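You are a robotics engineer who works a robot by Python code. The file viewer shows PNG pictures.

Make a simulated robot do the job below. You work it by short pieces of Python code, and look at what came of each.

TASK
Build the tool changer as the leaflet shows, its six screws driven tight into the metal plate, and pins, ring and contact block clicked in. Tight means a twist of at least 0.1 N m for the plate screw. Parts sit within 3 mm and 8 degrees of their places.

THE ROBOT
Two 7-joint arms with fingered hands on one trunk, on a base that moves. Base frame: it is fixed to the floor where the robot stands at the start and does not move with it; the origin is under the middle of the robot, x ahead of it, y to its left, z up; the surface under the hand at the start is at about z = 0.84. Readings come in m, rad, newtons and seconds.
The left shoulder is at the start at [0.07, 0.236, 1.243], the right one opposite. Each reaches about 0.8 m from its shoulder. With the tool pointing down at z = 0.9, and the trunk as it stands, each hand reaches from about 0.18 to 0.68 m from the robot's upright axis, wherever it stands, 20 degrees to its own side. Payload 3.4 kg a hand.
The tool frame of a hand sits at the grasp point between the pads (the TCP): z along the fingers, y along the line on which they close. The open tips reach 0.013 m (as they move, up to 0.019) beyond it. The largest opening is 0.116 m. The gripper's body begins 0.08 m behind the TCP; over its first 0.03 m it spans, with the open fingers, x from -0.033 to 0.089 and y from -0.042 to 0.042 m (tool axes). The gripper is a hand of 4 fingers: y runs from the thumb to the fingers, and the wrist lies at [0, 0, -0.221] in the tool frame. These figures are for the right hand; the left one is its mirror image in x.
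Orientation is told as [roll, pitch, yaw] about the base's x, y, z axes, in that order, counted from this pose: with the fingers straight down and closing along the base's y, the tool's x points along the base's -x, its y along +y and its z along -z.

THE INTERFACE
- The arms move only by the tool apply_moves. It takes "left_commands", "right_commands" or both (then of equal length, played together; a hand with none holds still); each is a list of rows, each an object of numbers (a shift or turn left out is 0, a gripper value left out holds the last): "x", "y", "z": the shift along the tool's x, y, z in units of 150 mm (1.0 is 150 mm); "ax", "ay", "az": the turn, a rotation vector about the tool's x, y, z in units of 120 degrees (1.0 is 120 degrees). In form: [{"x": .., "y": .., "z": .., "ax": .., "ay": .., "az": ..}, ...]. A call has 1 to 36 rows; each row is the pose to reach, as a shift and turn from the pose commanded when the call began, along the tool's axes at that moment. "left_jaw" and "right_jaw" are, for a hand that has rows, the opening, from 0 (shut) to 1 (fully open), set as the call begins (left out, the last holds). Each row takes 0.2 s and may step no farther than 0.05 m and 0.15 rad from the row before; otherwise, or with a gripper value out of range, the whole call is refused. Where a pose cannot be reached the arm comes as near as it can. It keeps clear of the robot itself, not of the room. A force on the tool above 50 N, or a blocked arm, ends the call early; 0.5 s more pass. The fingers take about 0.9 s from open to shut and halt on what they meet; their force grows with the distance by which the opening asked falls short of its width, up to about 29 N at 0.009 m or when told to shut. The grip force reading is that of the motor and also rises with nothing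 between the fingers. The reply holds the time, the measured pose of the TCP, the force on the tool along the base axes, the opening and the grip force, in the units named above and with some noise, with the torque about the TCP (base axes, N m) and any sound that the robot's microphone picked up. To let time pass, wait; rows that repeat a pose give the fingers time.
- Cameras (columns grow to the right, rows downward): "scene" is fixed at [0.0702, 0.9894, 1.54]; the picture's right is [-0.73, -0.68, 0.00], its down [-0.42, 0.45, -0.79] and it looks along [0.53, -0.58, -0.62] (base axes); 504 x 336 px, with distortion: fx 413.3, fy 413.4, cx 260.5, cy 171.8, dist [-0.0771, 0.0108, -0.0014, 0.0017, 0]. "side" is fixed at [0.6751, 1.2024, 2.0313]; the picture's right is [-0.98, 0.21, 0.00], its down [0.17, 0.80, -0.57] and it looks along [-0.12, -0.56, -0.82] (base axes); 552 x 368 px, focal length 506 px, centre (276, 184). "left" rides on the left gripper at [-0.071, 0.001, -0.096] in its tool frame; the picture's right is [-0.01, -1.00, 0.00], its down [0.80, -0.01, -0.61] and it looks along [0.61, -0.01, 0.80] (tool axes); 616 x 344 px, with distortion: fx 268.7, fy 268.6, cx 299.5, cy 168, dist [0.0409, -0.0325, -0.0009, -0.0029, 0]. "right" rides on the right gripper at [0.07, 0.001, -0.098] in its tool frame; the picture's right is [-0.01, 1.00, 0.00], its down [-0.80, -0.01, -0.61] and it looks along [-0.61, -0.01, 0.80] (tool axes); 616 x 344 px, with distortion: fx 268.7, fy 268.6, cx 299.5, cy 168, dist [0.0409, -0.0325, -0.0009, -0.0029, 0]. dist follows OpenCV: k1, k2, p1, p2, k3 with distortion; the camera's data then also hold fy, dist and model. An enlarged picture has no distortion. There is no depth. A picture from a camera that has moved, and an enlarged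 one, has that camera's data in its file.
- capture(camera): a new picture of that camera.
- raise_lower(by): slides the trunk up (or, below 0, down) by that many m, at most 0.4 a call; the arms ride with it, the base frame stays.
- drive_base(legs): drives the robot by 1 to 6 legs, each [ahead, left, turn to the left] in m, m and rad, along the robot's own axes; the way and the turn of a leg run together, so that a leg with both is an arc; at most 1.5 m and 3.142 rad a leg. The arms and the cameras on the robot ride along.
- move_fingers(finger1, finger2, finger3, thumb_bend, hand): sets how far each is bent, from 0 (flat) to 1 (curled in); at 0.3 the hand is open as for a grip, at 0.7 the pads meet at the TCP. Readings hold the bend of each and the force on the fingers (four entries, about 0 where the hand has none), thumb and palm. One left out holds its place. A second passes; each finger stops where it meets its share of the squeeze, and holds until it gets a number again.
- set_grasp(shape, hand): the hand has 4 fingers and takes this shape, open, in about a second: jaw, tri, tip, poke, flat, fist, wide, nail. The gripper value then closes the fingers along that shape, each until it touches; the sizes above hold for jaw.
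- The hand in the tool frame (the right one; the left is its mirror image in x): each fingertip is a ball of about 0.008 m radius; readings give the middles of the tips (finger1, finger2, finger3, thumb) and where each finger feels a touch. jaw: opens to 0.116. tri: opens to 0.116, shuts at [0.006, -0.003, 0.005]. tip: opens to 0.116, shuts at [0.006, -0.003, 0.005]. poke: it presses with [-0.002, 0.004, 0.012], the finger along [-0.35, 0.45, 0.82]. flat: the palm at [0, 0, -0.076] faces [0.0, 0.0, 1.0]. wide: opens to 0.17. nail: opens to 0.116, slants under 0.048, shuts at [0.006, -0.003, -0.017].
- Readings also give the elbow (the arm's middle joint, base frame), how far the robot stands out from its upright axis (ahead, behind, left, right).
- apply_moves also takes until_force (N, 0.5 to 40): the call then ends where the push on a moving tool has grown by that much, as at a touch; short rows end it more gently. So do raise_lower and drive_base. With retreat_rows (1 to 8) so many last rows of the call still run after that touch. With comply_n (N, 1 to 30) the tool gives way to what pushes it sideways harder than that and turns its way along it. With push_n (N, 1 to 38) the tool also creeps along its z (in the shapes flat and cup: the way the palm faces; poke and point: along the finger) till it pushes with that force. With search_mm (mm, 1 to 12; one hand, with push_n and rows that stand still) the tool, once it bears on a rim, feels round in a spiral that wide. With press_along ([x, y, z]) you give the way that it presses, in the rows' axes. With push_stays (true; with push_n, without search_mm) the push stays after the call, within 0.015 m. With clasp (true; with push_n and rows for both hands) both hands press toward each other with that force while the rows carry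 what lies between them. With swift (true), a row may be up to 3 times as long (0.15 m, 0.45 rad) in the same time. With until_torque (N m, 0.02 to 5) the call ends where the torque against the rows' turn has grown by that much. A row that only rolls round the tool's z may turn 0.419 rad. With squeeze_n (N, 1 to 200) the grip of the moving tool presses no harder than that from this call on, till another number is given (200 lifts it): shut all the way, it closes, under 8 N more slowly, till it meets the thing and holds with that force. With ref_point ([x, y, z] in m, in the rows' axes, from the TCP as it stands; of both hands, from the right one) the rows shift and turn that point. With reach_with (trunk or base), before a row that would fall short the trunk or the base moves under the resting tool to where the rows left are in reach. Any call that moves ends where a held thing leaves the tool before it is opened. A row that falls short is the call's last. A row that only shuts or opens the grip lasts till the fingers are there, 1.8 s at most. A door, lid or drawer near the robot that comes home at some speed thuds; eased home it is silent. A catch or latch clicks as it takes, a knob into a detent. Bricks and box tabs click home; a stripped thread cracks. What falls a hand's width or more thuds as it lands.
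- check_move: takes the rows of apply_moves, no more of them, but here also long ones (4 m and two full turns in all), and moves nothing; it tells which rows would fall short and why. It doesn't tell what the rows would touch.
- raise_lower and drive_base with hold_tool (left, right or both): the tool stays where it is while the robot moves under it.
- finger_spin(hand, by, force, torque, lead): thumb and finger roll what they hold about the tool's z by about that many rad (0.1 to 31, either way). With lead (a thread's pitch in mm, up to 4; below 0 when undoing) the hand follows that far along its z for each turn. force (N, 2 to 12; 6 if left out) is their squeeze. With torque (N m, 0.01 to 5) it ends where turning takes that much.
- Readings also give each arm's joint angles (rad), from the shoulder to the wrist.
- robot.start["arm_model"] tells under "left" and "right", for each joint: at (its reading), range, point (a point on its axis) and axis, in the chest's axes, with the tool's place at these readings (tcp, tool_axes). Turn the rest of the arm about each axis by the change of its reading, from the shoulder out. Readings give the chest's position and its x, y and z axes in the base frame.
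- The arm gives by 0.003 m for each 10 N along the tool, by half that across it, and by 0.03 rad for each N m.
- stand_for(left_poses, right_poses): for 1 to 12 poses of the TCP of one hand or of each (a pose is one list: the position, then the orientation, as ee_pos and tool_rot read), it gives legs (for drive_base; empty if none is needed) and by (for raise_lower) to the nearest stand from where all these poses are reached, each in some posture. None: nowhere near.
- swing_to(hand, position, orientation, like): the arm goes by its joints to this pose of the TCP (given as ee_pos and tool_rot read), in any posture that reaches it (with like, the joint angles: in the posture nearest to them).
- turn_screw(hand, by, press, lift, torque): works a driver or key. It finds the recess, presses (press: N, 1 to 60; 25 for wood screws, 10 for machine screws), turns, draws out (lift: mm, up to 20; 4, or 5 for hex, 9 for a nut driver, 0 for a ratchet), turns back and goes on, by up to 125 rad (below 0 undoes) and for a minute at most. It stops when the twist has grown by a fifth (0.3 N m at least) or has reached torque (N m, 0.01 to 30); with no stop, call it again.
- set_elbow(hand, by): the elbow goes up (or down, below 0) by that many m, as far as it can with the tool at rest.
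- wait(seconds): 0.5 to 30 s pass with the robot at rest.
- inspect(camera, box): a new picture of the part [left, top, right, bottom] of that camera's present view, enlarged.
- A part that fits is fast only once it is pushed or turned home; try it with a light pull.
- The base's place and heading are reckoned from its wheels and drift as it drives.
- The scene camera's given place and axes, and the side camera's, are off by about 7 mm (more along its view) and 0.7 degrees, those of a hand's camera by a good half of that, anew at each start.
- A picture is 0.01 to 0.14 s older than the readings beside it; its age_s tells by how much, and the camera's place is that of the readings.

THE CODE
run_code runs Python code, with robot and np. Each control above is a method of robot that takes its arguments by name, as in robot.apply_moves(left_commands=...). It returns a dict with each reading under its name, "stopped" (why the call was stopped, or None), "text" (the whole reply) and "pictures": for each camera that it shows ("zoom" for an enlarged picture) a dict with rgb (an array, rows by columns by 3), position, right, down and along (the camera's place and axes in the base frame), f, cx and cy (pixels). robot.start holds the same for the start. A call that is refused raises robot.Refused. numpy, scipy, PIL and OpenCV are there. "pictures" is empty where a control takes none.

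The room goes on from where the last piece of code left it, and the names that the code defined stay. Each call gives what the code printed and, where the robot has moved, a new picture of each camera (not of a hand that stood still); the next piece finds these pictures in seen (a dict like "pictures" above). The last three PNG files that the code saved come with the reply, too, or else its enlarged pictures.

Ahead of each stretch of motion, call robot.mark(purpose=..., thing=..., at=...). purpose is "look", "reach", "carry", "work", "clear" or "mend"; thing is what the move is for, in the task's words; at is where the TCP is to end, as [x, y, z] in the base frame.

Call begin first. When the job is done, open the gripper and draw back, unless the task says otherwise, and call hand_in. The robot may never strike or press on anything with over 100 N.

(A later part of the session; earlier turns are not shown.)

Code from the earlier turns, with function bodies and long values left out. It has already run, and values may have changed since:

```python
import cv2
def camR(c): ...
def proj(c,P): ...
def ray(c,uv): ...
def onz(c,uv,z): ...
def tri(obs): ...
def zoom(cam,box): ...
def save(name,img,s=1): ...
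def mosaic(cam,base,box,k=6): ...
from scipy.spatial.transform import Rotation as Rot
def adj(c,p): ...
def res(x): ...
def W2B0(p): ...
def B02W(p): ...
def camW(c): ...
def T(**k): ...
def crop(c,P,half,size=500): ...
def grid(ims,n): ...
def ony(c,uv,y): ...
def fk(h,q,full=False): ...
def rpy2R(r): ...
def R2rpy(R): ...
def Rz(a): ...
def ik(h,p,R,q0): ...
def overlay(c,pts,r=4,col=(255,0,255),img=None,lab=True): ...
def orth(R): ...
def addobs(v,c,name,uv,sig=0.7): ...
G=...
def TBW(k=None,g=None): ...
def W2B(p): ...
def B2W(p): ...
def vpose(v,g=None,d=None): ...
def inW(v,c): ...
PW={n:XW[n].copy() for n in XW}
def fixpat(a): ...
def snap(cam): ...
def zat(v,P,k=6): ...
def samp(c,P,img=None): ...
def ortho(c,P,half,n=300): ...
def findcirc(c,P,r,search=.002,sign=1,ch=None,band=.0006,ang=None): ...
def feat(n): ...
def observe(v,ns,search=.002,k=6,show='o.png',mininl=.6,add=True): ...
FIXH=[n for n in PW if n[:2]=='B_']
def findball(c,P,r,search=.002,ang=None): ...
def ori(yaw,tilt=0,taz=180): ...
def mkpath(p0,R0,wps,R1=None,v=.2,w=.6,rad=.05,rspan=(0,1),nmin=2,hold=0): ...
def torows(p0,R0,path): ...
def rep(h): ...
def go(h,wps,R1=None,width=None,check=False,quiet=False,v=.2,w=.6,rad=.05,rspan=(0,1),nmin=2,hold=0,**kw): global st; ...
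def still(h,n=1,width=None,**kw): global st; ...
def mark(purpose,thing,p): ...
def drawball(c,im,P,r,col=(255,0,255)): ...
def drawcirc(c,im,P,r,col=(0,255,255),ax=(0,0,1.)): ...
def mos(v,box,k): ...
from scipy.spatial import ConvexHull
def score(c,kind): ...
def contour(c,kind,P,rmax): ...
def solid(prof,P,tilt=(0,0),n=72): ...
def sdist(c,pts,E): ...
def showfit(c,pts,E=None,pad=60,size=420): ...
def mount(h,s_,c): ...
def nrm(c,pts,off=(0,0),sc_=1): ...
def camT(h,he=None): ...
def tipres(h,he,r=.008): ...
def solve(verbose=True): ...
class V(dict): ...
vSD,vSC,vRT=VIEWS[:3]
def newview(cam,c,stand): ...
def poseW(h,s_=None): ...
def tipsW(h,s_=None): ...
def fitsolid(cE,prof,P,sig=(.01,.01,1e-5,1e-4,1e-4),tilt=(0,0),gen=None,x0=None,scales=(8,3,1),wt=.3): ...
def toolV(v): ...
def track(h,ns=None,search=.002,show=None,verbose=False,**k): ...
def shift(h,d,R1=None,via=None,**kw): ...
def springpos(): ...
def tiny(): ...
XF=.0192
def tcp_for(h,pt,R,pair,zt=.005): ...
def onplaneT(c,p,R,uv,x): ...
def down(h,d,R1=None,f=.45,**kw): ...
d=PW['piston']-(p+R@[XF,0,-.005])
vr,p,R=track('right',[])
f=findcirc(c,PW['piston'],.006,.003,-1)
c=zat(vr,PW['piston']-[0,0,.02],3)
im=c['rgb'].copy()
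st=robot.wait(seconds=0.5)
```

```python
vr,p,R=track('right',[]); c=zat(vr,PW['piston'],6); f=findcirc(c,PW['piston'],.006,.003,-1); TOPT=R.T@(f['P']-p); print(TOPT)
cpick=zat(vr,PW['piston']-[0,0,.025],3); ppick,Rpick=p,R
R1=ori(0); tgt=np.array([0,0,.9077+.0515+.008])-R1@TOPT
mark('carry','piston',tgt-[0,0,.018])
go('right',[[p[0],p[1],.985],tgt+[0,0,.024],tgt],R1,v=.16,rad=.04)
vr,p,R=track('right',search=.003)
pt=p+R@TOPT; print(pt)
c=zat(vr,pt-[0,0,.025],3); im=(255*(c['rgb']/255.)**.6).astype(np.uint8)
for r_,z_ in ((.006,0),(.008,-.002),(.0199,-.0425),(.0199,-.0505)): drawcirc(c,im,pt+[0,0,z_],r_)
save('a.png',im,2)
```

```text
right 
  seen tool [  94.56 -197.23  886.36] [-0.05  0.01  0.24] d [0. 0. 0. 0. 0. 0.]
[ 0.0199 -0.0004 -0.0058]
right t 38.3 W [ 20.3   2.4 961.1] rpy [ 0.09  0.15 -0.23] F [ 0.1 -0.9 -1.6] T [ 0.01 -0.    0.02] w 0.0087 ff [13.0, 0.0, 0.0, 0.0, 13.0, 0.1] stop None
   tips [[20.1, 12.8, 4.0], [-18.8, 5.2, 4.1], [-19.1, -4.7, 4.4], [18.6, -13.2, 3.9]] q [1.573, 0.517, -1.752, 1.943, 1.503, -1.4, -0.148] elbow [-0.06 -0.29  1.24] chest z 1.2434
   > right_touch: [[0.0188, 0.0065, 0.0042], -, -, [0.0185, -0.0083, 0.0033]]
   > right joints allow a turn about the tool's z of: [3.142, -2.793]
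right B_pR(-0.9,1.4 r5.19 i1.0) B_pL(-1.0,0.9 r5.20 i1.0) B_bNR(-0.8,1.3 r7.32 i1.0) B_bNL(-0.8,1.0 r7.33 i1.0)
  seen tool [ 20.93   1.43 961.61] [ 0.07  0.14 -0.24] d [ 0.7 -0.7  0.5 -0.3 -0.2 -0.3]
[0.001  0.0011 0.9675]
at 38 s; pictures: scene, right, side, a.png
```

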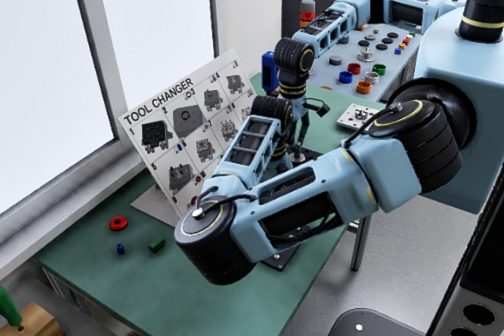

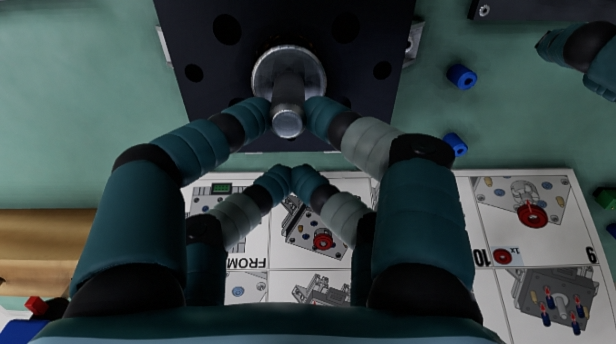

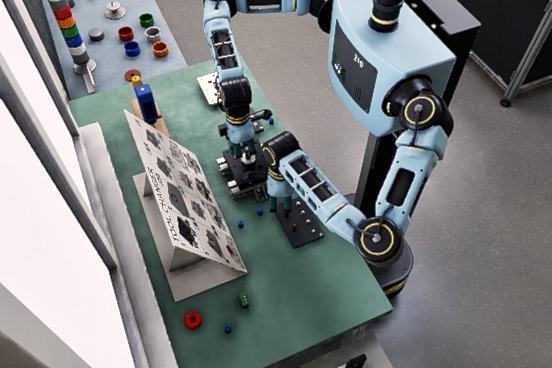

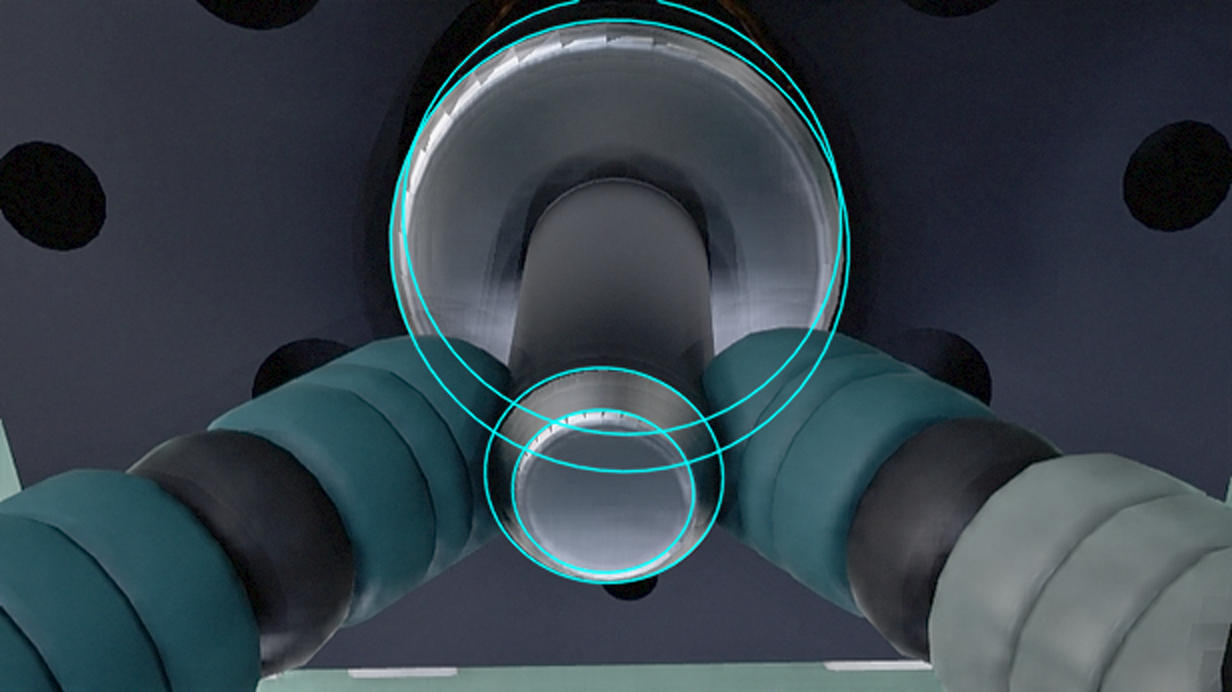

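```python
def discpos(show=True):
    v,p,R=track('right',['B_pR','B_pL','B_bNR','B_bNL','B_sNL','B_sNR'],search=.002); pt=p+R@TOPT; ax=-R[:,2]
    pd=pt-ax*.042; c=zat(v,pd,3.5)
    f=findcirc(c,pd,.0196,.0015,-1,ang=(75,285)); f2=findcirc(zat(v,pt,6),pt,.006,.0015,-1)
    print('pred top',pt*1000,'disc',pd*1000,'found',f['P']*1000,f['r']*1000,f['inl'],'top',f2['P']*1000,f2['r']*1000,f2['inl'])
    im=(255*(c['rgb']/255.)**.6).astype(np.uint8); drawcirc(c,im,f['P'],f['r']); drawcirc(c,im,[0,0,G['pat'][5]],.0203,(255,0,255)); save('a.png',im)
    return f['P']
pd=discpos()
down('right',[-pd[0],-pd[1],-.006],v=.03,quiet=True)
pd=discpos()
```

```text
right B_pR(-0.7,1.1 r5.20 i1.0) B_pL(-0.7,0.8 r5.21 i1.0) B_bNR(-0.6,1.0 r7.33 i1.0) B_bNL(-0.6,0.8 r7.34 i1.0)
  seen tool [ 20.92   1.5  961.48] [ 0.07  0.14 -0.24] d [ 0.5 -0.6  0.3 -0.3 -0.2 -0.2]
pred top [  1.0229   1.169  967.3546] disc [  0.921    1.2172 925.3548] found [  0.9046   0.8595 925.3548] 19.613213461556768 1.0 top [  1.2562   1.3111 967.3546] 6.039346321020192 0.4861111111111111
right B_pR(-0.2,-1.0 r5.23 i1.0) B_pL(-0.2,-0.7 r5.24 i1.0) B_bNR(-0.2,-0.9 r7.39 i1.0) B_bNL(-0.2,-0.8 r7.39 i1.0)
  seen tool [ 20.18   0.25 956.54] [ 0.09  0.14 -0.26] d [ 0.1  0.7 -0.3  0.3 -0.1  0.1]
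pred top [  0.2812  -0.0762 962.407 ] disc [  0.1814  -0.0123 920.4072] found [  0.1913  -0.3093 920.4072] 19.600805586179074 1.0 top [  0.5118   0.1307 962.407 ] 6.031362187321063 0.5555555555555556
at 39 s; pictures: scene, right, side, a.png
```

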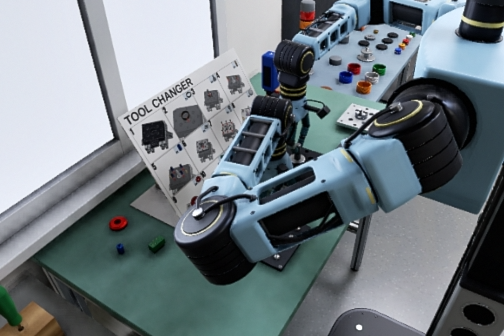

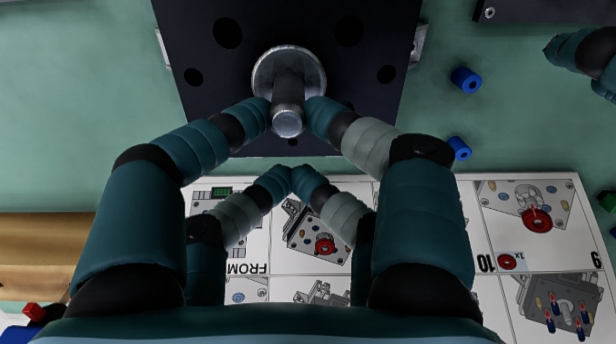

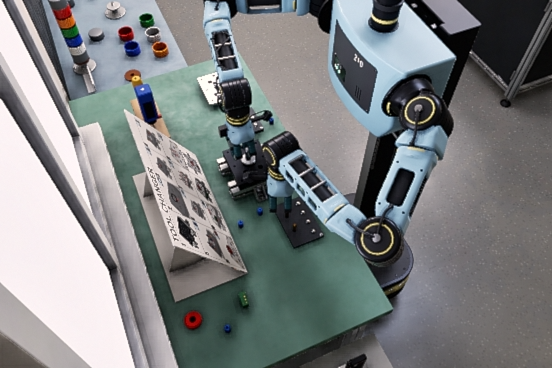

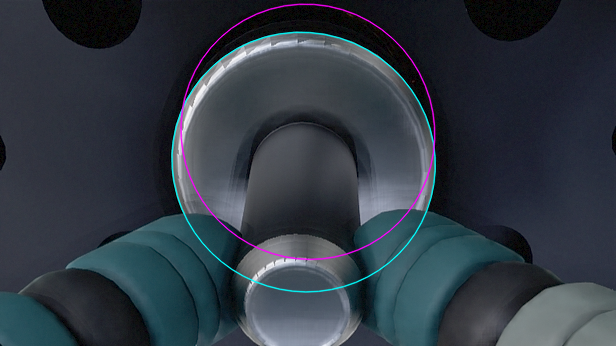

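```python
p,R=poseW('right')
st=robot.apply_moves(right_commands=torows(p,R,[(p+[0,.0003,-.003*k],R) for k in range(1,7)]),until_force=4); rep('right')
pd=discpos()
```

```text
right t 41.0 W [ 19.4   1.8 942.3] rpy [ 0.08  0.24 -0.31] F [ 0.9 -1.2  0.2] T [ 0.03 -0.03  0.01] w 0.0088 ff [14.2, 0.0, 0.1, 0.1, 14.8, 0.0] stop stopped in row 6 (right hand): the force on the tool changed by as much as was asked; the commanded pose now lies on the row's line, as far along as the tool got
   tips [[18.8, 11.7, 4.5], [-18.8, 5.2, 4.1], [-19.1, -4.7, 4.4], [18.6, -14.4, 3.5]] q [1.534, 0.511, -1.777, 1.93, 1.459, -1.37, -0.147] elbow [-0.06 -0.29  1.23] chest z 1.2434
   > right_touch: [[0.019, 0.0066, 0.0038], -, -, [0.0189, -0.0081, 0.0047]]
   > right joints allow a turn about the tool's z of: [3.142, -2.793]
   > stopped in row 6 (right hand): the force on the tool changed by as much as was asked; the commanded pose now lies on the row's line, as far along as the tool got
right B_pR(0.4,0.2 r5.26 i1.0) B_pL(0.5,1.2 r5.28 i1.0) B_bNR(0.2,0.4 r7.42 i1.0) B_bNL(0.3,1.0 r7.43 i1.0)
  seen tool [ 19.31   1.13 941.33] [ 0.06  0.23 -0.27] d [ 0.1 -0.6 -1.  -0.4 -0.2  0.6]
pred top [ -0.5809   0.8106 947.2304] disc [ -0.7493   0.8523 905.2307] found [ -0.2375   0.6474 905.2307] 18.573942486948937 0.9722222222222222 top [  0.0003   0.6354 947.2304] 6.145121068811878 0.375
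at 41 s; pictures: scene, right, side, a.png
```

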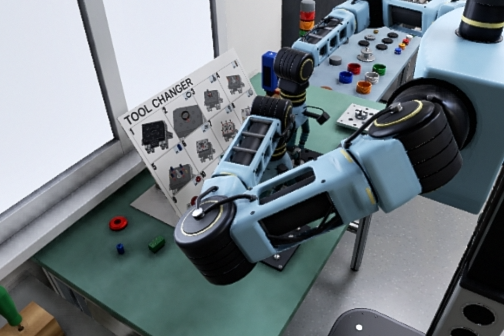

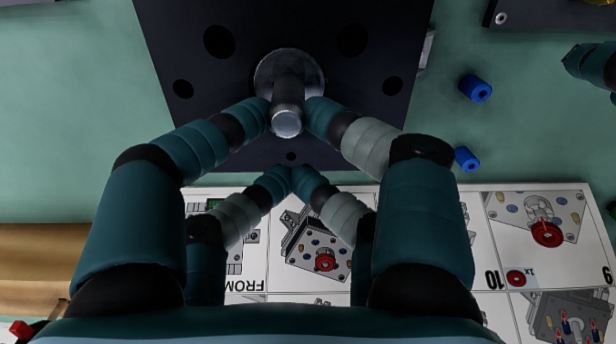

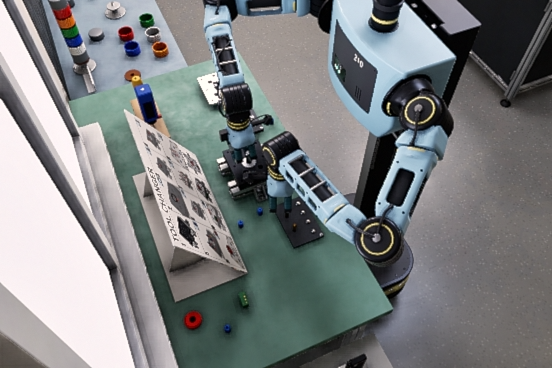

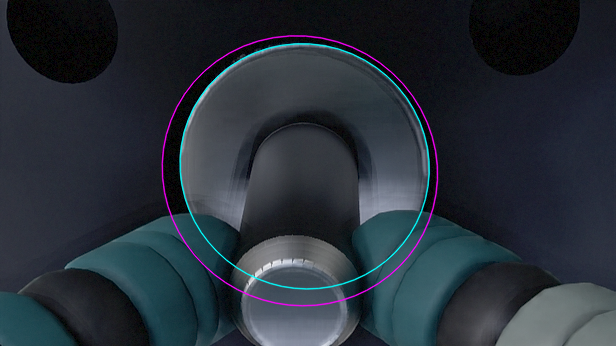

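```python
PW['rod']=np.array([0,0,.9472])
mark('clear','piston',[.02,0,.985])
still('right',1,width=.026)
p,R=poseW('right'); R1=ori(-30); tgt=tcp_for('right',PW['b4']+[0,0,.04],R1,'far'); print(PW['b4'],tgt)
go('right',[p+[0,0,.045],tgt+[.02,0,.07],tgt,tgt-[0,0,.044]],R1,check=True,rspan=(.1,.8))
R1=ori(0); tgt=tcp_for('right',PW['b4']+[0,0,.04],R1,'far')
go('right',[p+[0,0,.045],tgt+[.02,0,.07],tgt,tgt-[0,0,.044]],R1,check=True,rspan=(.1,.8)); tiny()
```

```text
right t 42.3 W [ 19.3   1.8 942.3] rpy [ 0.08  0.2  -0.3 ] F [1.4 0.2 0.2] T [ 0.02 -0.01  0.02] w 0.0244 ff [0.0, 0.1, 0.0, 0.0, 0.0, 0.0] stop None
   tips [[19.1, 21.2, 3.8], [-19.8, 21.3, 4.9], [-19.4, -20.8, 5.0], [18.6, -20.8, 4.5]] q [1.534, 0.511, -1.777, 1.93, 1.457, -1.37, -0.145] elbow [-0.06 -0.29  1.23] chest z 1.2434
   > left_mean force: [0.25, 0.04, 0.1]
   > right_mean force: [0.38, -0.41, -0.1]
   > right joints allow a turn about the tool's z of: [3.142, -2.793]
[-0.138  -0.1584  0.8618] [-0.1547 -0.1488  0.9068]
12 rows right hand would fall short: row 6, 7, 8, 9, 10, 11, 12 (row 6: joint 4 at its end (1 is at the shoulder); short by 0.007 m and 0.017 rad; the last pose is in reach with the trunk moved by 0.05 m; with reach_with the robot looks for a place from which the rows are in reach)
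right fingertips at the last pose, as now bent (base frame): [[0.439, 0.186, 0.857], [0.475, 0.175, 0.856], [0.462, 0.135, 0.856], [0.426, 0.146, 0.856]]
12 rows right hand would fall short: row 6, 7, 8, 9, 10, 11, 12 (row 6: joint 4 at its end (1 is at the shoulder); short by 0.01 m and 0.0 rad; the last pose is in reach with the trunk moved by 0.05 m; with reach_with the robot looks for a place from which the rows are in reach)
right fingertips at the last pose, as now bent (base frame): [[0.427, 0.167, 0.857], [0.464, 0.175, 0.856], [0.473, 0.134, 0.856], [0.436, 0.126, 0.856]]
at 42 s; pictures: scene, right, side, t.png
```

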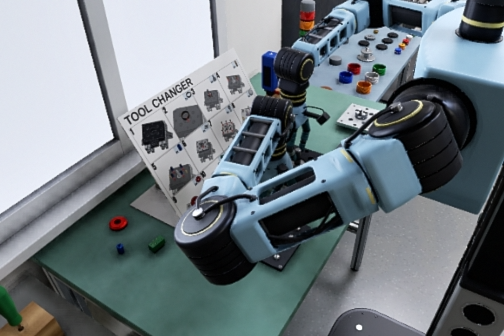

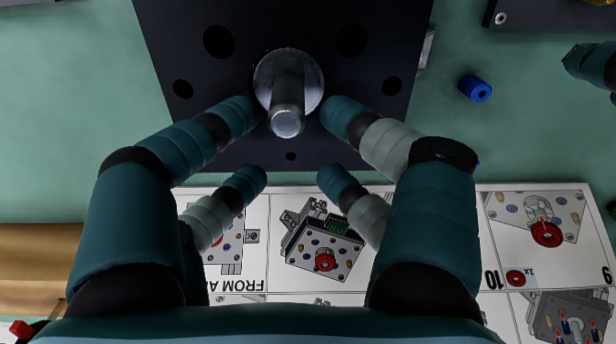

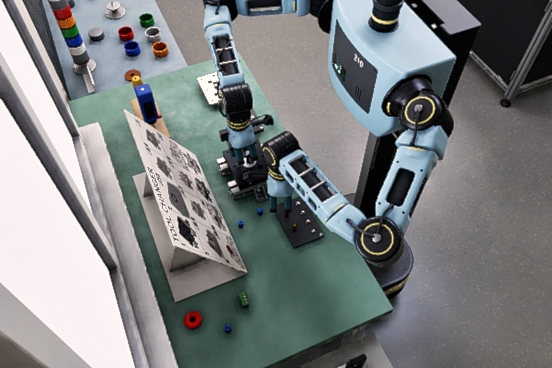

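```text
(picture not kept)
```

```python
p,R=poseW('right'); R1=ori(80); tgt=np.array([-.03,-.225,1.0])
go('right',[p+[0,0,.058],tgt],R1,rspan=(.2,1),rad=.03,quiet=True)
vr,p,R=track('right',FIXH+['b4'],search=.003)
PIN=lambda L:[(.0026,0),(.005,-.008),(.005,-L+.001),(.004,-L)]
vl,p,R=track('left',['B_sNL','U_FR'],search=.002)
c=zat(vl,PW['pin1']-[0,0,.015],6); E=contour(c,'gold',PW['pin1']-[0,0,.015],.02)
x,q=fitsolid([(c,E)],PIN(.031),PW['pin1'],sig=(.002,.002,.0003,.01,.01)); print(x,q,PW['pin1'],R.T@(x[:3]-p))
save('a.png',showfit(c,solid(PIN(.031),x[:3],x[3:]),E,size=500))
```

```text
right B_sFR(1.1,0.5 r3.27 i1.0) B_sNR(1.1,0.9 r3.29 i1.0) B_sFM(1.1,0.7 r3.29 i1.0) B_sNM(1.2,1.1 r3.28 i0.9) B_sFL(1.2,0.8 r3.27 i1.0) B_sNL(1.0,1.2 r3.29 i0.8) B_pR(1.2,0.7 r5.25 i1.0) B_pL(1.3,1.1 r5.40 i0.7) B_bFR(1.2,0.7 r7.39 i1.0) B_bNR(1.1,0.9 r7.38 i0.9) B_bFL(1.3,0.9 r7.39 i1.0) B_bNL(1.1,1.2 r7.36 i0.9) b4(0.7,0.8 r2.52 i0.9)
  seen tool [ -29.24 -225.77  998.36] [-0.13 -0.13 80.2 ] d [-0.6 -0.4 -0.  -0.4 -1.2  0.4]
left B_sNL(0.6,-1.0 r3.23 i1.0)
  seen tool [-22.22 166.79 917.92] [ -0.1   -0.1  -24.54] d [-0.7  0.6 -0.1  0.2  0.1 -0.6]
[-0.0385  0.1755  0.8792 -0.0099 -0.0005] [0.59] [-0.038   0.1755  0.8792] [0.0185 0.0012 0.0387]
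at 47 s; pictures: scene, right, side, a.png
```

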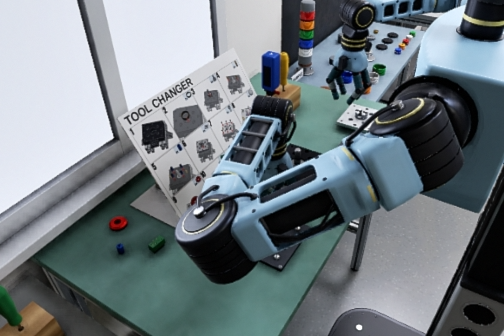

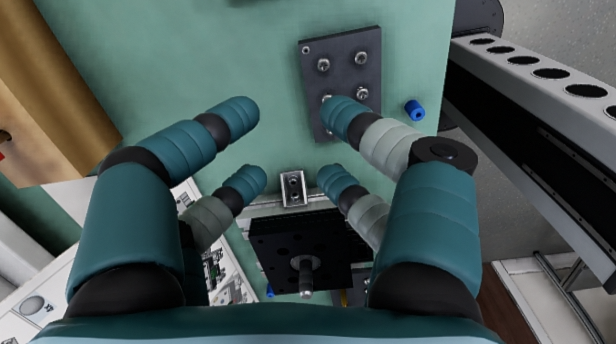

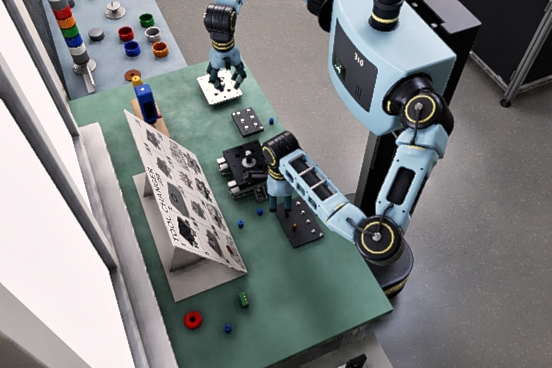

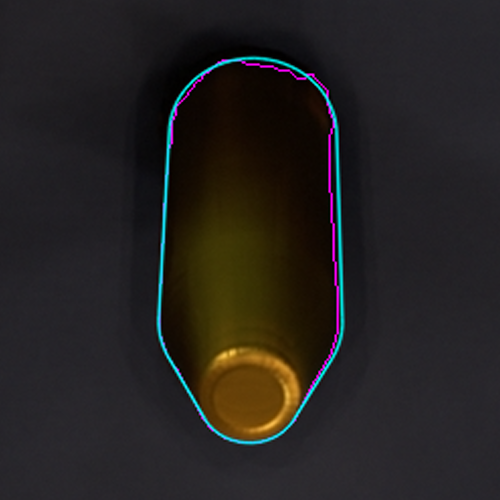

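```python
def pinpos(v,P,L=.031,sig=(.003,.003,.0002,.005,.005),k=6):
    p,R=toolV(v); c=zat(v,P-[0,0,L/2],k); E=contour(c,'gold',P-[0,0,L/2],L*.7)
    x,q=fitsolid([(c,E)],PIN(L),P,sig=sig); print('pin',np.round(x*1000,1),q,'tool',np.round(R.T@(x[:3]-p)*1000,1))
    save('a.png',showfit(c,solid(PIN(L),x[:3],x[3:]),E,size=360)); return x
d=PW['pin1']-(p+R@[XF,0,-.0085])
mark('reach','pin',p+d)
down('left',d,v=.08)
vl,p,R=track('left',['B_sNL','U_FR','b1'],search=.002)
x=pinpos(vl,PW['pin1'])
```

```text
left t 47.9 W [-21.8 167.8 871. ] rpy [ -0.2    0.01 -24.54] F [1.1 0.7 0.3] T [ 0.02 -0.03  0.02] w 0.0237 ff [0.0, 0.1, 0.0, 0.1, 0.0, 0.1] stop None
   tips [[-18.6, 20.2, 5.3], [19.7, 20.4, 5.4], [18.9, -19.7, 5.6], [-19.5, -20.3, 4.3]] q [0.916, 0.744, -1.405, 2.087, -2.124, 1.55, -0.679] elbow [-0.12  0.46  1.11] chest z 1.2446
   > left joints allow a turn about the tool's z of: [2.443, -4.189]
left 
  seen tool [-21.81 167.85 870.99] [ -0.2    0.01 -24.54] d [0. 0. 0. 0. 0. 0.]
pin [-39.7 174.6 879.2   1.9  -1.2] [0.58] tool [19.1 -1.3 -8.2]
at 48 s; pictures: scene, left, side, a.png
```

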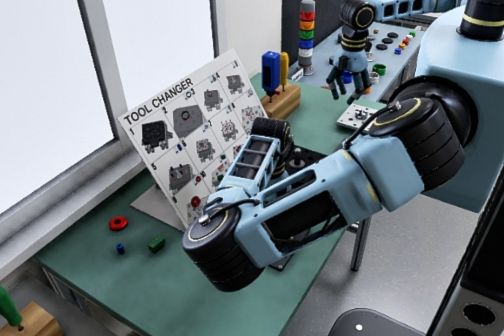

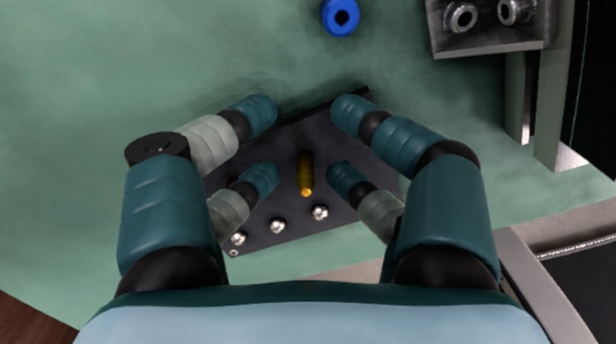

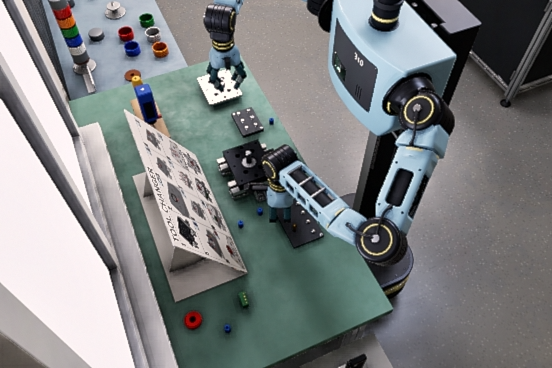

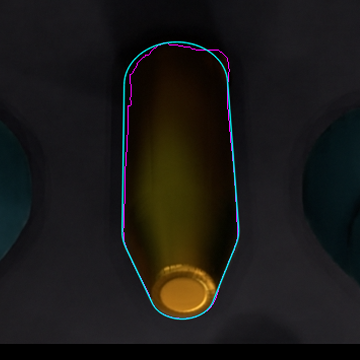

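```python
def grip(h,sq,n=1):
    global st
    st=robot.apply_moves(**{h+'_commands':[dict(x=0.)]*n,h+'_jaw':0.},squeeze_n=sq)
    if st[h+'_finger_force']<.7*min(sq,29): st=robot.wait(seconds=.5)
    rep(h)
grip('left',24)
vl,p,R=track('left',[]); x=pinpos(vl,x[:3],sig=(.003,.003,.0002,.03,.03))
```

```text
left t 50.2 W [-21.3 169.2 871.8] rpy [ -0.21  -0.06 -24.51] F [-0.5 -1.9  0.7] T [-0.07  0.06  0.06] w 0.0013 ff [0.1, 22.5, 25.2, 0.0, 0.0, 0.1] stop None
   tips [[-18.5, 5.6, 3.4], [19.3, 10.1, 4.9], [18.7, -9.2, 5.1], [-18.4, -3.5, 3.5]] q [0.915, 0.747, -1.403, 2.087, -2.124, 1.546, -0.681] elbow [-0.12  0.46  1.11] chest z 1.2447
   > left_mean force: [-0.09, -0.59, 0.09]
   > left_touch: [-, [0.0185, 0.0063, 0.0035], [0.0188, -0.0044, 0.0054], -]
   > right_mean force: [0.08, -0.03, 0.08]
   > left joints allow a turn about the tool's z of: [2.443, -4.189]
left 
  seen tool [-21.31 169.19 871.81] [ -0.21  -0.06 -24.51] d [0. 0. 0. 0. 0. 0.]
pin [ -39.6  179.6  879.2 -104.2   -5.2] [0.29] tool [21.   1.8 -7.4]
at 50 s; pictures: scene, left, side, a.png
```

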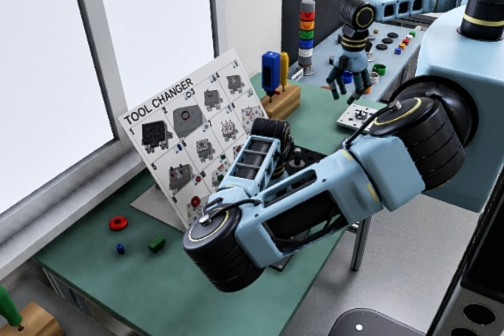

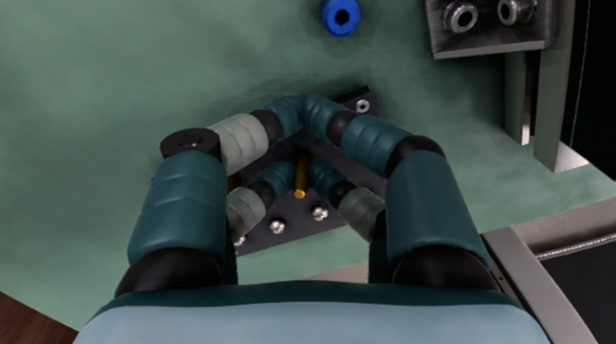

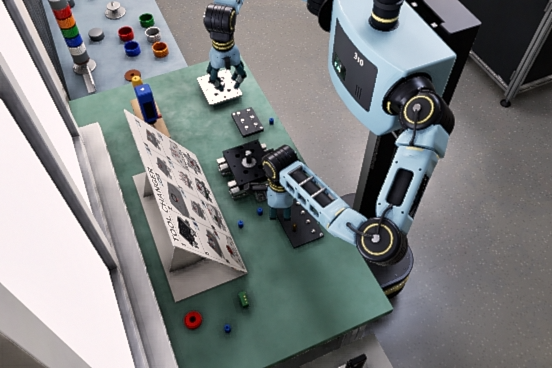

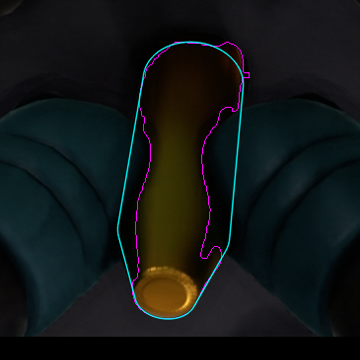

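```python
vl,p,R=track('left',['U_FR','b1'],search=.004,mininl=.5)
c=zat(vl,PW['pin1']-[0,0,.013],6); f=findcirc(c,x[:3],.0026,.002,-1); print(f,PW['pin1'],R.T@(f['P']-p))
g=lambda im,k=.55:(255*(im/255.)**k).astype(np.uint8)
im=g(c['rgb']); drawcirc(c,im,np.r_[PW['pin1'][:2],.8482],.0053); drawcirc(c,im,PW['pin1'],.0026); drawcirc(c,im,f['P'],f['r'],(255,0,255))
c2=zat(vSD,PW['pin1']-[0,0,.013]); c2=crop(c2,PW['pin1']-[0,0,.013],.03,im.shape[0])
save('a.png',np.hstack([im[:,150:470],g(c2['rgb'])]),1.6)
```

```text
left U_FR(-1.4,0.2 r3.08 i0.6)
  seen tool [-20.29 168.97 871.44] [ -0.2   -0.07 -24.5 ] d [ 0.9 -0.  -0.4  0.1 -0.1  0.2]
{'P': array([-0.0379,  0.179 ,  0.8792]), 'r': np.float64(0.0027250115911236807), 'inl': 0.5694444444444444, 'uv': array([271.3473, 284.4733]), 'px': np.float64(8.468006936630694e-05)} [-0.038   0.1755  0.8793] [ 0.0202  0.0017 -0.0078]
at 50 s; pictures: a.png
```

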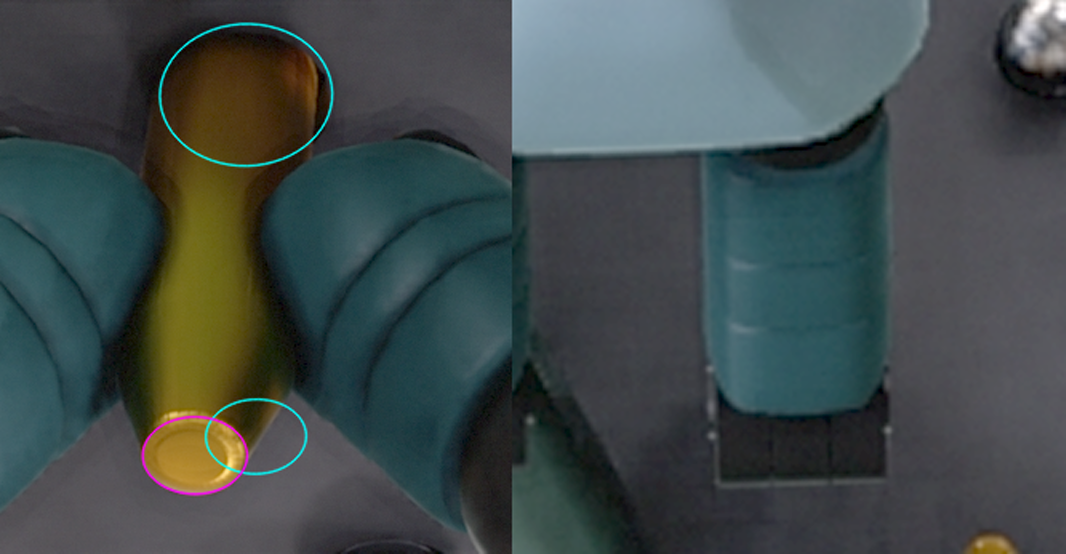

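```python
p,R=poseW('left'); R1=ori(-30); tgt=np.array([0,-.054,.9077+.016])-R1@[XF,-.001,.029]
wp=[p+[0,.003,.03],[p[0],p[1]-.01,.995],tgt+[0,.01,.043],tgt]
go('left',wp,R1,check=True)
mark('carry','pin',tgt-[0,0,.026])
go('left',wp,R1,v=.16,rad=.035,rspan=(.2,.8))
vl,p,R=track('left',search=.003); vr,_,_=track('right',search=.002)
pt=p+R@[.0202,.0017,-.0078]
cl=zat(vl,pt-[0,0,.02],5); cr=zat(vr,pt-[0,0,.02],6)
save('a.png',np.hstack([g(cl['rgb'])[:342,150:470],g(cr['rgb'])[:342,150:470]]),2)
```

```text
12 rows every row is in reach
left fingertips at the last pose, as now bent (base frame): [[0.619, 0.281, 0.949], [0.584, 0.298, 0.947], [0.579, 0.28, 0.947], [0.616, 0.273, 0.949]]
left t 53.7 W [ 17.6 -65.1 950.5] rpy [  0.04   0.24 -30.27] F [-0.2  0.   0.3] T [-0.   -0.01  0.01] w 0.0013 ff [0.1, 23.1, 23.2, 0.0, 0.1, 0.0] stop None
   tips [[-18.5, 5.6, 3.4], [19.3, 10.1, 4.9], [18.7, -9.2, 5.1], [-18.4, -3.5, 3.5]] q [1.272, -0.105, -1.489, 1.365, -1.885, 1.621, -0.634] elbow [-0.04  0.23  1.17] chest z 1.2447
   > left_touch: [-, [0.019, 0.0054, 0.0043], [0.018, -0.0036, 0.0063], -]
   > left joints allow a turn about the tool's z of: [2.269, -3.84]
left B_sFR(-0.4,-0.8 r3.25 i1.0) B_sNM(-0.1,-0.8 r3.31 i0.6) B_sFL(-0.4,-1.0 r3.25 i1.0) B_pR(-0.2,-0.8 r5.21 i0.9)
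  seen tool [ 18.02 -64.51 950.84] [  0.03   0.23 -30.25] d [ 0.2  0.6  0.4 -0.2 -0.1  0.1]
right B_sFR(0.9,0.4 r3.27 i1.0) B_sNR(0.9,0.6 r3.26 i1.0) B_sNM(0.8,0.6 r3.27 i1.0) B_sFL(-2.5,-0.2 r3.52 i0.7) B_sNL(0.9,0.6 r3.29 i1.0) B_pR(0.9,0.5 r5.26 i1.0) B_bFR(0.9,0.4 r7.38 i1.0) B_bNR(0.9,0.6 r7.38 i1.0) B_bNL(0.9,0.5 r7.39 i1.0)
  seen tool [ -29.38 -226.62  998.48] [-0.19 -0.19 80.09] d [-0.7 -0.6 -0.2  1.1 -1.4 -0.4]
at 54 s; pictures: scene, left, side, a.png
```

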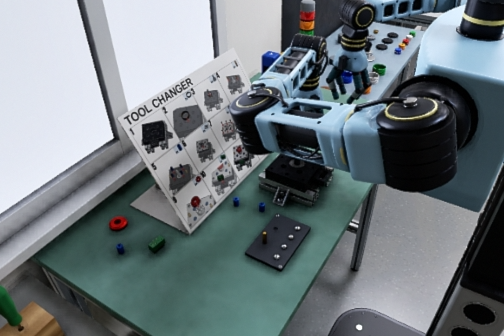

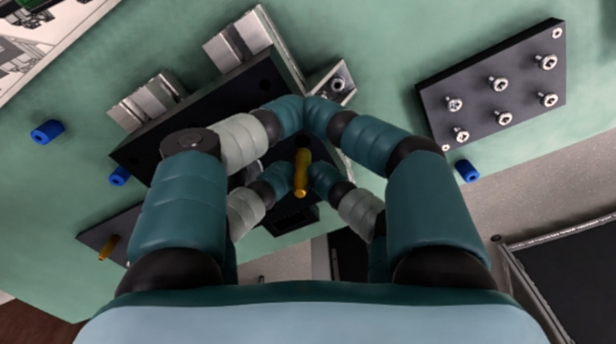

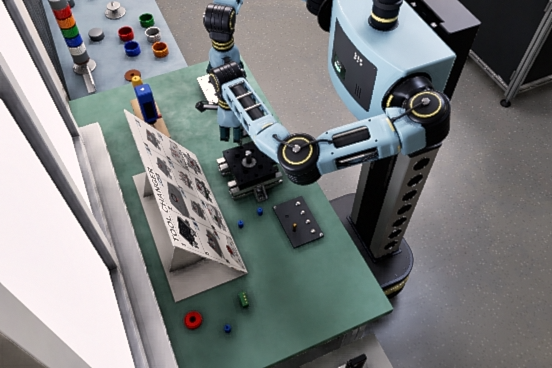

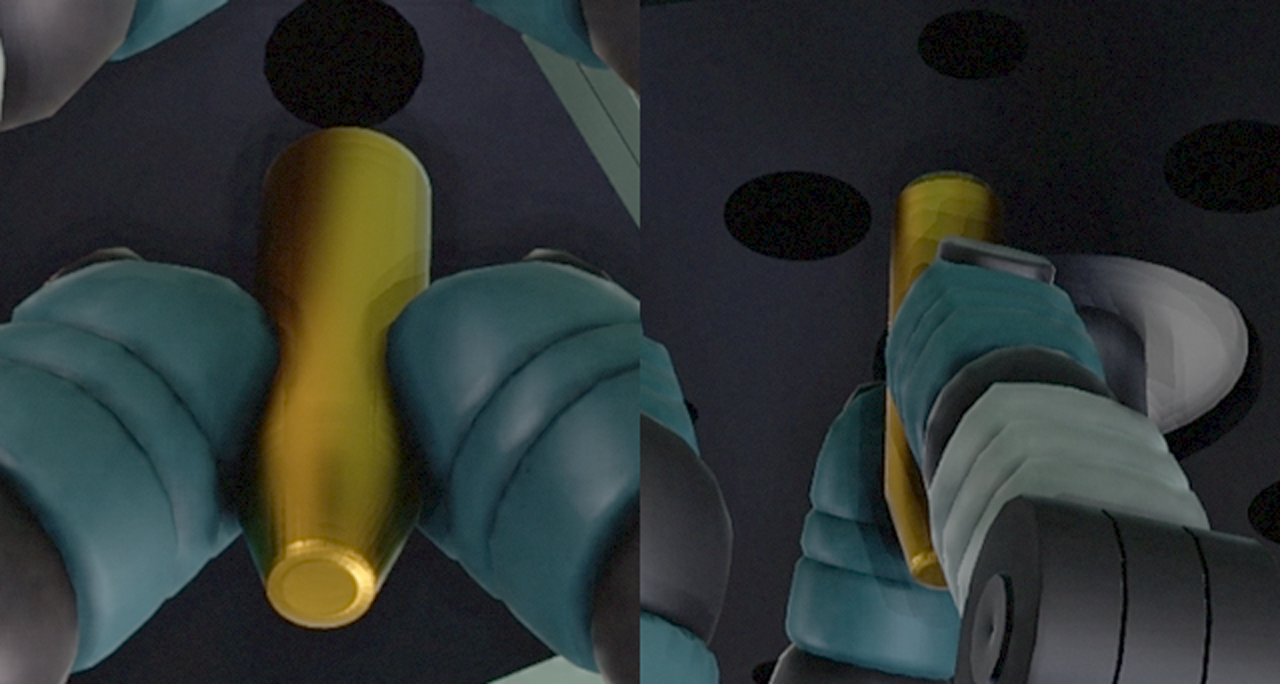

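```python
vr['obs'].pop('B_sFL',None); solve(False)
def prune(v,th=4):
    p,R=vpose(v); bad=[]
    for n,(x_,y_,s_) in v['obs'].items():
        Q=R@(PW[n]-p); e=np.hypot(Q[0]/Q[2]-x_,Q[1]/Q[2]-y_)/s_
        if e>th: bad.append(n)
    for n in bad: v['obs'].pop(n)
    return bad
def track(h,ns=None,search=.003,show=None,verbose=False,**k):
    import io,contextlib
    v=snap(h)
    with contextlib.redirect_stdout(io.StringIO()): observe(v,FIXH if ns is None else ns,search=search,show=show,**k)
    if v['obs']:
        solve(verbose)
        if prune(v) : solve(False)
    p,R=toolV(v); print('  seen',h,len(v['obs']),np.round(p*1000,2),np.round(np.degrees(R2rpy(R)),2),'d',np.round(v['d']*1000,1)); return v,p,R
p,R=toolV(vl); cl=inW(vl,cl); cr=inW(vr,cr)
cE=[(c,contour(c,'gold',pt-[0,0,.018],.026)) for c in (cl,cr)]
x,q=fitsolid(cE,None,None,sig=(.002,.002,.002,.1,.1,.004),x0=np.r_[pt,-.05,0,.036],gen=lambda x:solid(PIN(x[5]),x[:3],x[3:5]))
ax=Rot.from_rotvec([x[3],x[4],0]).apply([0,0,1.]); print(x*1000,q,'bottom',(x[:3]-ax*x[5])*1000,'tool top',R.T@(x[:3]-p)*1000,'ax',R.T@ax)
save('a.png',np.hstack([showfit(c,solid(PIN(x[5]),x[:3],x[3:5]),E) for c,E in cE]))
```

```text
[  2.2026 -53.4252 959.8059 -92.8924   5.0697  33.9892] [0.29, 0.39] bottom [  2.0305 -56.578  925.9637] tool top [19.2299  1.6101 -8.8943] ax [ 0.0462  0.0833 -0.9955]
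at 54 s; pictures: a.png
```

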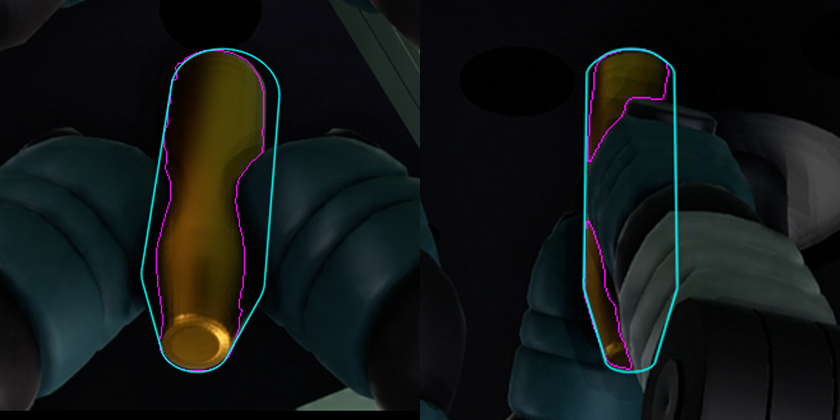

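```python
def score(c,kind):
    im=cv2.GaussianBlur(c['rgb'].astype(np.float32),(0,0),1.0); r,g_,b=im[...,0],im[...,1],im[...,2]; S=r+g_+b+10
    if kind=='gold': return (r-b)/S-.08
    if kind=='blue': return (b-1.25*g_)/S-.08
    if kind=='red': return (r-1.2*g_)/S-.12
    if kind=='green': return (g_-1.45*np.maximum(r,b))/S-.02
def teal(c):
    im=cv2.GaussianBlur(c['rgb'].astype(np.float32),(0,0),1.0); r,g_,b=im[...,0],im[...,1],im[...,2]; S=r+g_+b+4
    return ((g_-r)/S>.11)&((b-r)/S>.13)&((b-g_)/S<.16)&(b>g_*.97)
_contour=contour
def contour(c,kind,P,rmax,nf=True):
    E=_contour(c,kind,P,rmax); H,W=c['rgb'].shape[:2]
    k=(E[:,0]>1)&(E[:,1]>1)&(E[:,0]<W-2)&(E[:,1]<H-2)
    if nf:
        t=cv2.dilate(cv2.morphologyEx(teal(c).astype(np.uint8),cv2.MORPH_OPEN,np.ones((5,5),np.uint8)),np.ones((17,17),np.uint8)); k&=t[E[:,1].astype(int),E[:,0].astype(int)]==0
    return E[k]
def showfit(c,pts,E=None,size=400):
    im=g(c['rgb'],.65); q=proj(c,pts); h=q[ConvexHull(q).vertices]
    cv2.polylines(im,[np.round(h*16).astype(np.int32)],True,(0,255,255),1,cv2.LINE_AA,4)
    if E is not None: im[E[:,1].astype(int),E[:,0].astype(int)]=(255,0,255)
    ce=(q.max(0)+q.min(0))/2; hf=(q.max(0)-q.min(0)).max()*.62
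    M=np.array([[size/2/hf,0,size/2-ce[0]*size/2/hf],[0,size/2/hf,size/2-ce[1]*size/2/hf]]); return cv2.warpAffine(im,M,(size,size),flags=cv2.INTER_CUBIC)
PIN=lambda L:[(.0026,0),(.00495,-.008),(.00495,-L+.0008),(.0042,-L)]
cE=[(c,contour(c,'gold',pt-[0,0,.018],.026)) for c in (cl,cr)]
x,q=fitsolid(cE,None,None,sig=(.002,.002,.002,.1,.1,.004),x0=np.r_[pt,-.05,0,.035],gen=lambda x:solid(PIN(x[5]),x[:3],x[3:5]))
ax=Rot.from_rotvec([x[3],x[4],0]).apply([0,0,1.]); print(x*1000,q,'bottom',(x[:3]-ax*x[5])*1000,'tool top',R.T@(x[:3]-p)*1000,'ax',R.T@ax)
save('a.png',np.hstack([showfit(c,solid(PIN(x[5]),x[:3],x[3:5]),E) for c,E in cE]))
```

```text
[  0.3022 -52.3677 957.8234 -95.301  -60.9769  32.8667] [0.62, 0.54] bottom [  2.302  -55.4932 925.1668] tool top [21.3965  1.5644 -6.9034] ax [ 0.1043  0.0521 -0.9932]
at 54 s; pictures: a.png
```

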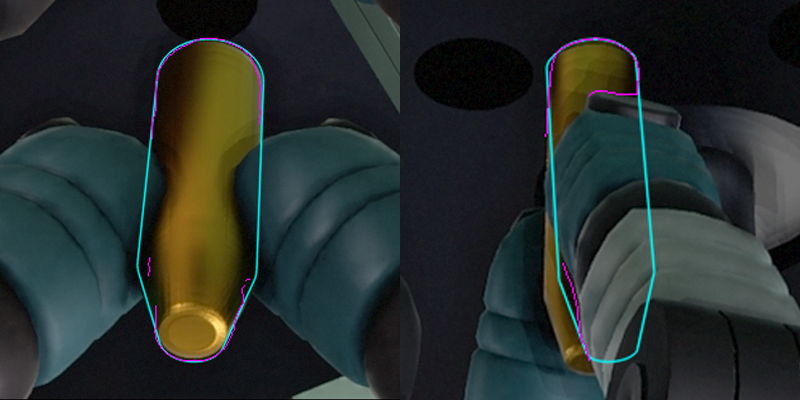

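```python
def contour(c,kind,P,rmax):
    E=_contour(c,kind,P,rmax); H,W=c['rgb'].shape[:2]
    return E[(E[:,0]>1)&(E[:,1]>1)&(E[:,0]<W-2)&(E[:,1]<H-2)]
cE=[(c,contour(c,'gold',pt-[0,0,.018],.026)) for c in (cl,cr)]
x,q=fitsolid(cE,None,None,sig=(.002,.002,.002,.1,.1,.004),x0=np.r_[.002,-.0534,.9598,-.07,0,.035],gen=lambda x:solid(PIN(x[5]),x[:3],x[3:5]),scales=(3,1.5,.8))
ax=Rot.from_rotvec([x[3],x[4],0]).apply([0,0,1.]); print(x*1000,q,'bottom',(x[:3]-ax*x[5])*1000,'tool top',R.T@(x[:3]-p)*1000,'ax',R.T@ax)
save('a.png',np.hstack([showfit(c,solid(PIN(x[5]),x[:3],x[3:5]),E) for c,E in cE]))
```

```text
[  2.5224 -53.6617 960.3038 -45.9863  14.5659  35.1765] [0.39, 0.51] bottom [  2.0102 -55.2787 925.1682] tool top [18.8364  1.5674 -9.3938] ax [ 0.0145  0.0477 -0.9988]
at 54 s; pictures: a.png
```

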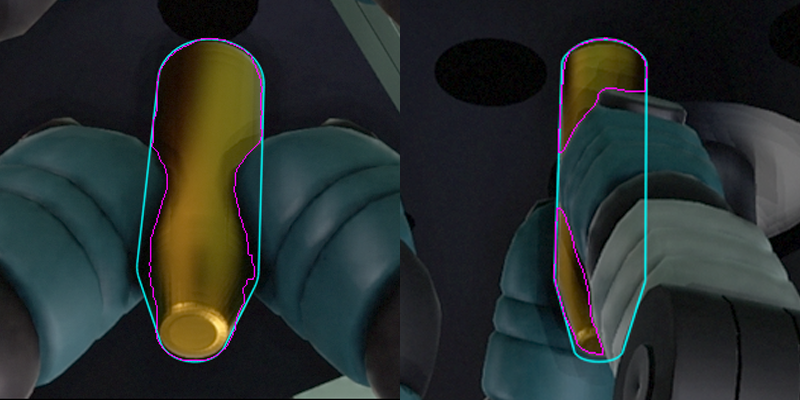

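```python
ZF=G['pat'][5]
def upright(ax):
    a=np.cross(ax,[0,0,1.]); return Rot.from_rotvec(a/max(np.linalg.norm(a),1e-9)*np.arcsin(np.linalg.norm(a))).as_matrix()
def bring(h,p,bot,ax,target,v=.04,gain=1,**kw):
    Q=Rot.from_rotvec(Rot.from_matrix(upright(ax)).as_rotvec()*gain).as_matrix(); d=np.asarray(target)-Q@(bot-p)-p; _,Rm=poseW(h)
    print('  shift',np.round(d*1000,1)); return down(h,d,Q@Rm,v=v,rspan=(0,.7),nmin=3,**kw)
HELD={}
def held(h,kind,prof,L,other=True,sig=(.001,.001,.0007,.02,.02),k=5,show=True):
    v,p,R=track(h); top=p+R@HELD['top']; ax=R@HELD['ax']; mid=top-ax*L/2
    cs_=[zat(v,mid,k)]
    if other:
        vo,_,_=track('right' if h=='left' else 'left',search=.002); cs_=[inW(v,cs_[0]),zat(vo,mid,6)]; p,R=toolV(v)
    cE=[(c,contour(c,kind,mid,L*.62+.004)) for c in cs_ if c is not None]
    x,q=fitsolid(cE,prof,top,sig=sig,tilt=(-ax[1],ax[0]),scales=(4,1.5,.8))
    ax=Rot.from_rotvec([x[3],x[4],0]).apply([0,0,1.]); bot=x[:3]-ax*L
    HELD.update(top=R.T@(x[:3]-p),ax=R.T@ax)
    print('top',np.round(x[:3]*1000,2),'bot',np.round(bot*1000,2),'lean deg',np.round(np.degrees(ax[:2]),2),q,'tool top',np.round(HELD['top']*1000,1),'ax',np.round(HELD['ax'],3))
    if show: save('a.png',np.hstack([showfit(c,solid(prof,x[:3],x[3:5]),E,320) for c,E in cE]))
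    return p,bot,ax
LP=.035; HELD.update(top=R.T@(x[:3]-p),ax=R.T@ax)
bring('left',p,x[:3]-ax*x[5],ax,[0,-.054,ZF+.0025],quiet=True)
p,bot,ax=held('left','gold',PIN(LP),LP)
```

```text
shift [ -2.4   0.1 -15.5]
  seen left 3 [ 15.91 -63.64 934.71] [  2.7    0.66 -30.28] d [-0.9  1.   0.3 -0.5  0.9  1.3]
  seen right 6 [ -28.84 -226.23  998.5 ] [-0.09 -0.12 80.15] d [-0.2 -0.2 -0.3  0.1  0.2  0.6]
top [  0.24 -53.23 944.37] bot [  0.32 -53.17 909.37] lean deg [-0.13 -0.11] [0.44, 0.4] tool top [18.9  1.5 -9.4] ax [ 0.013  0.044 -0.999]
at 55 s; pictures: scene, left, side, a.png
```

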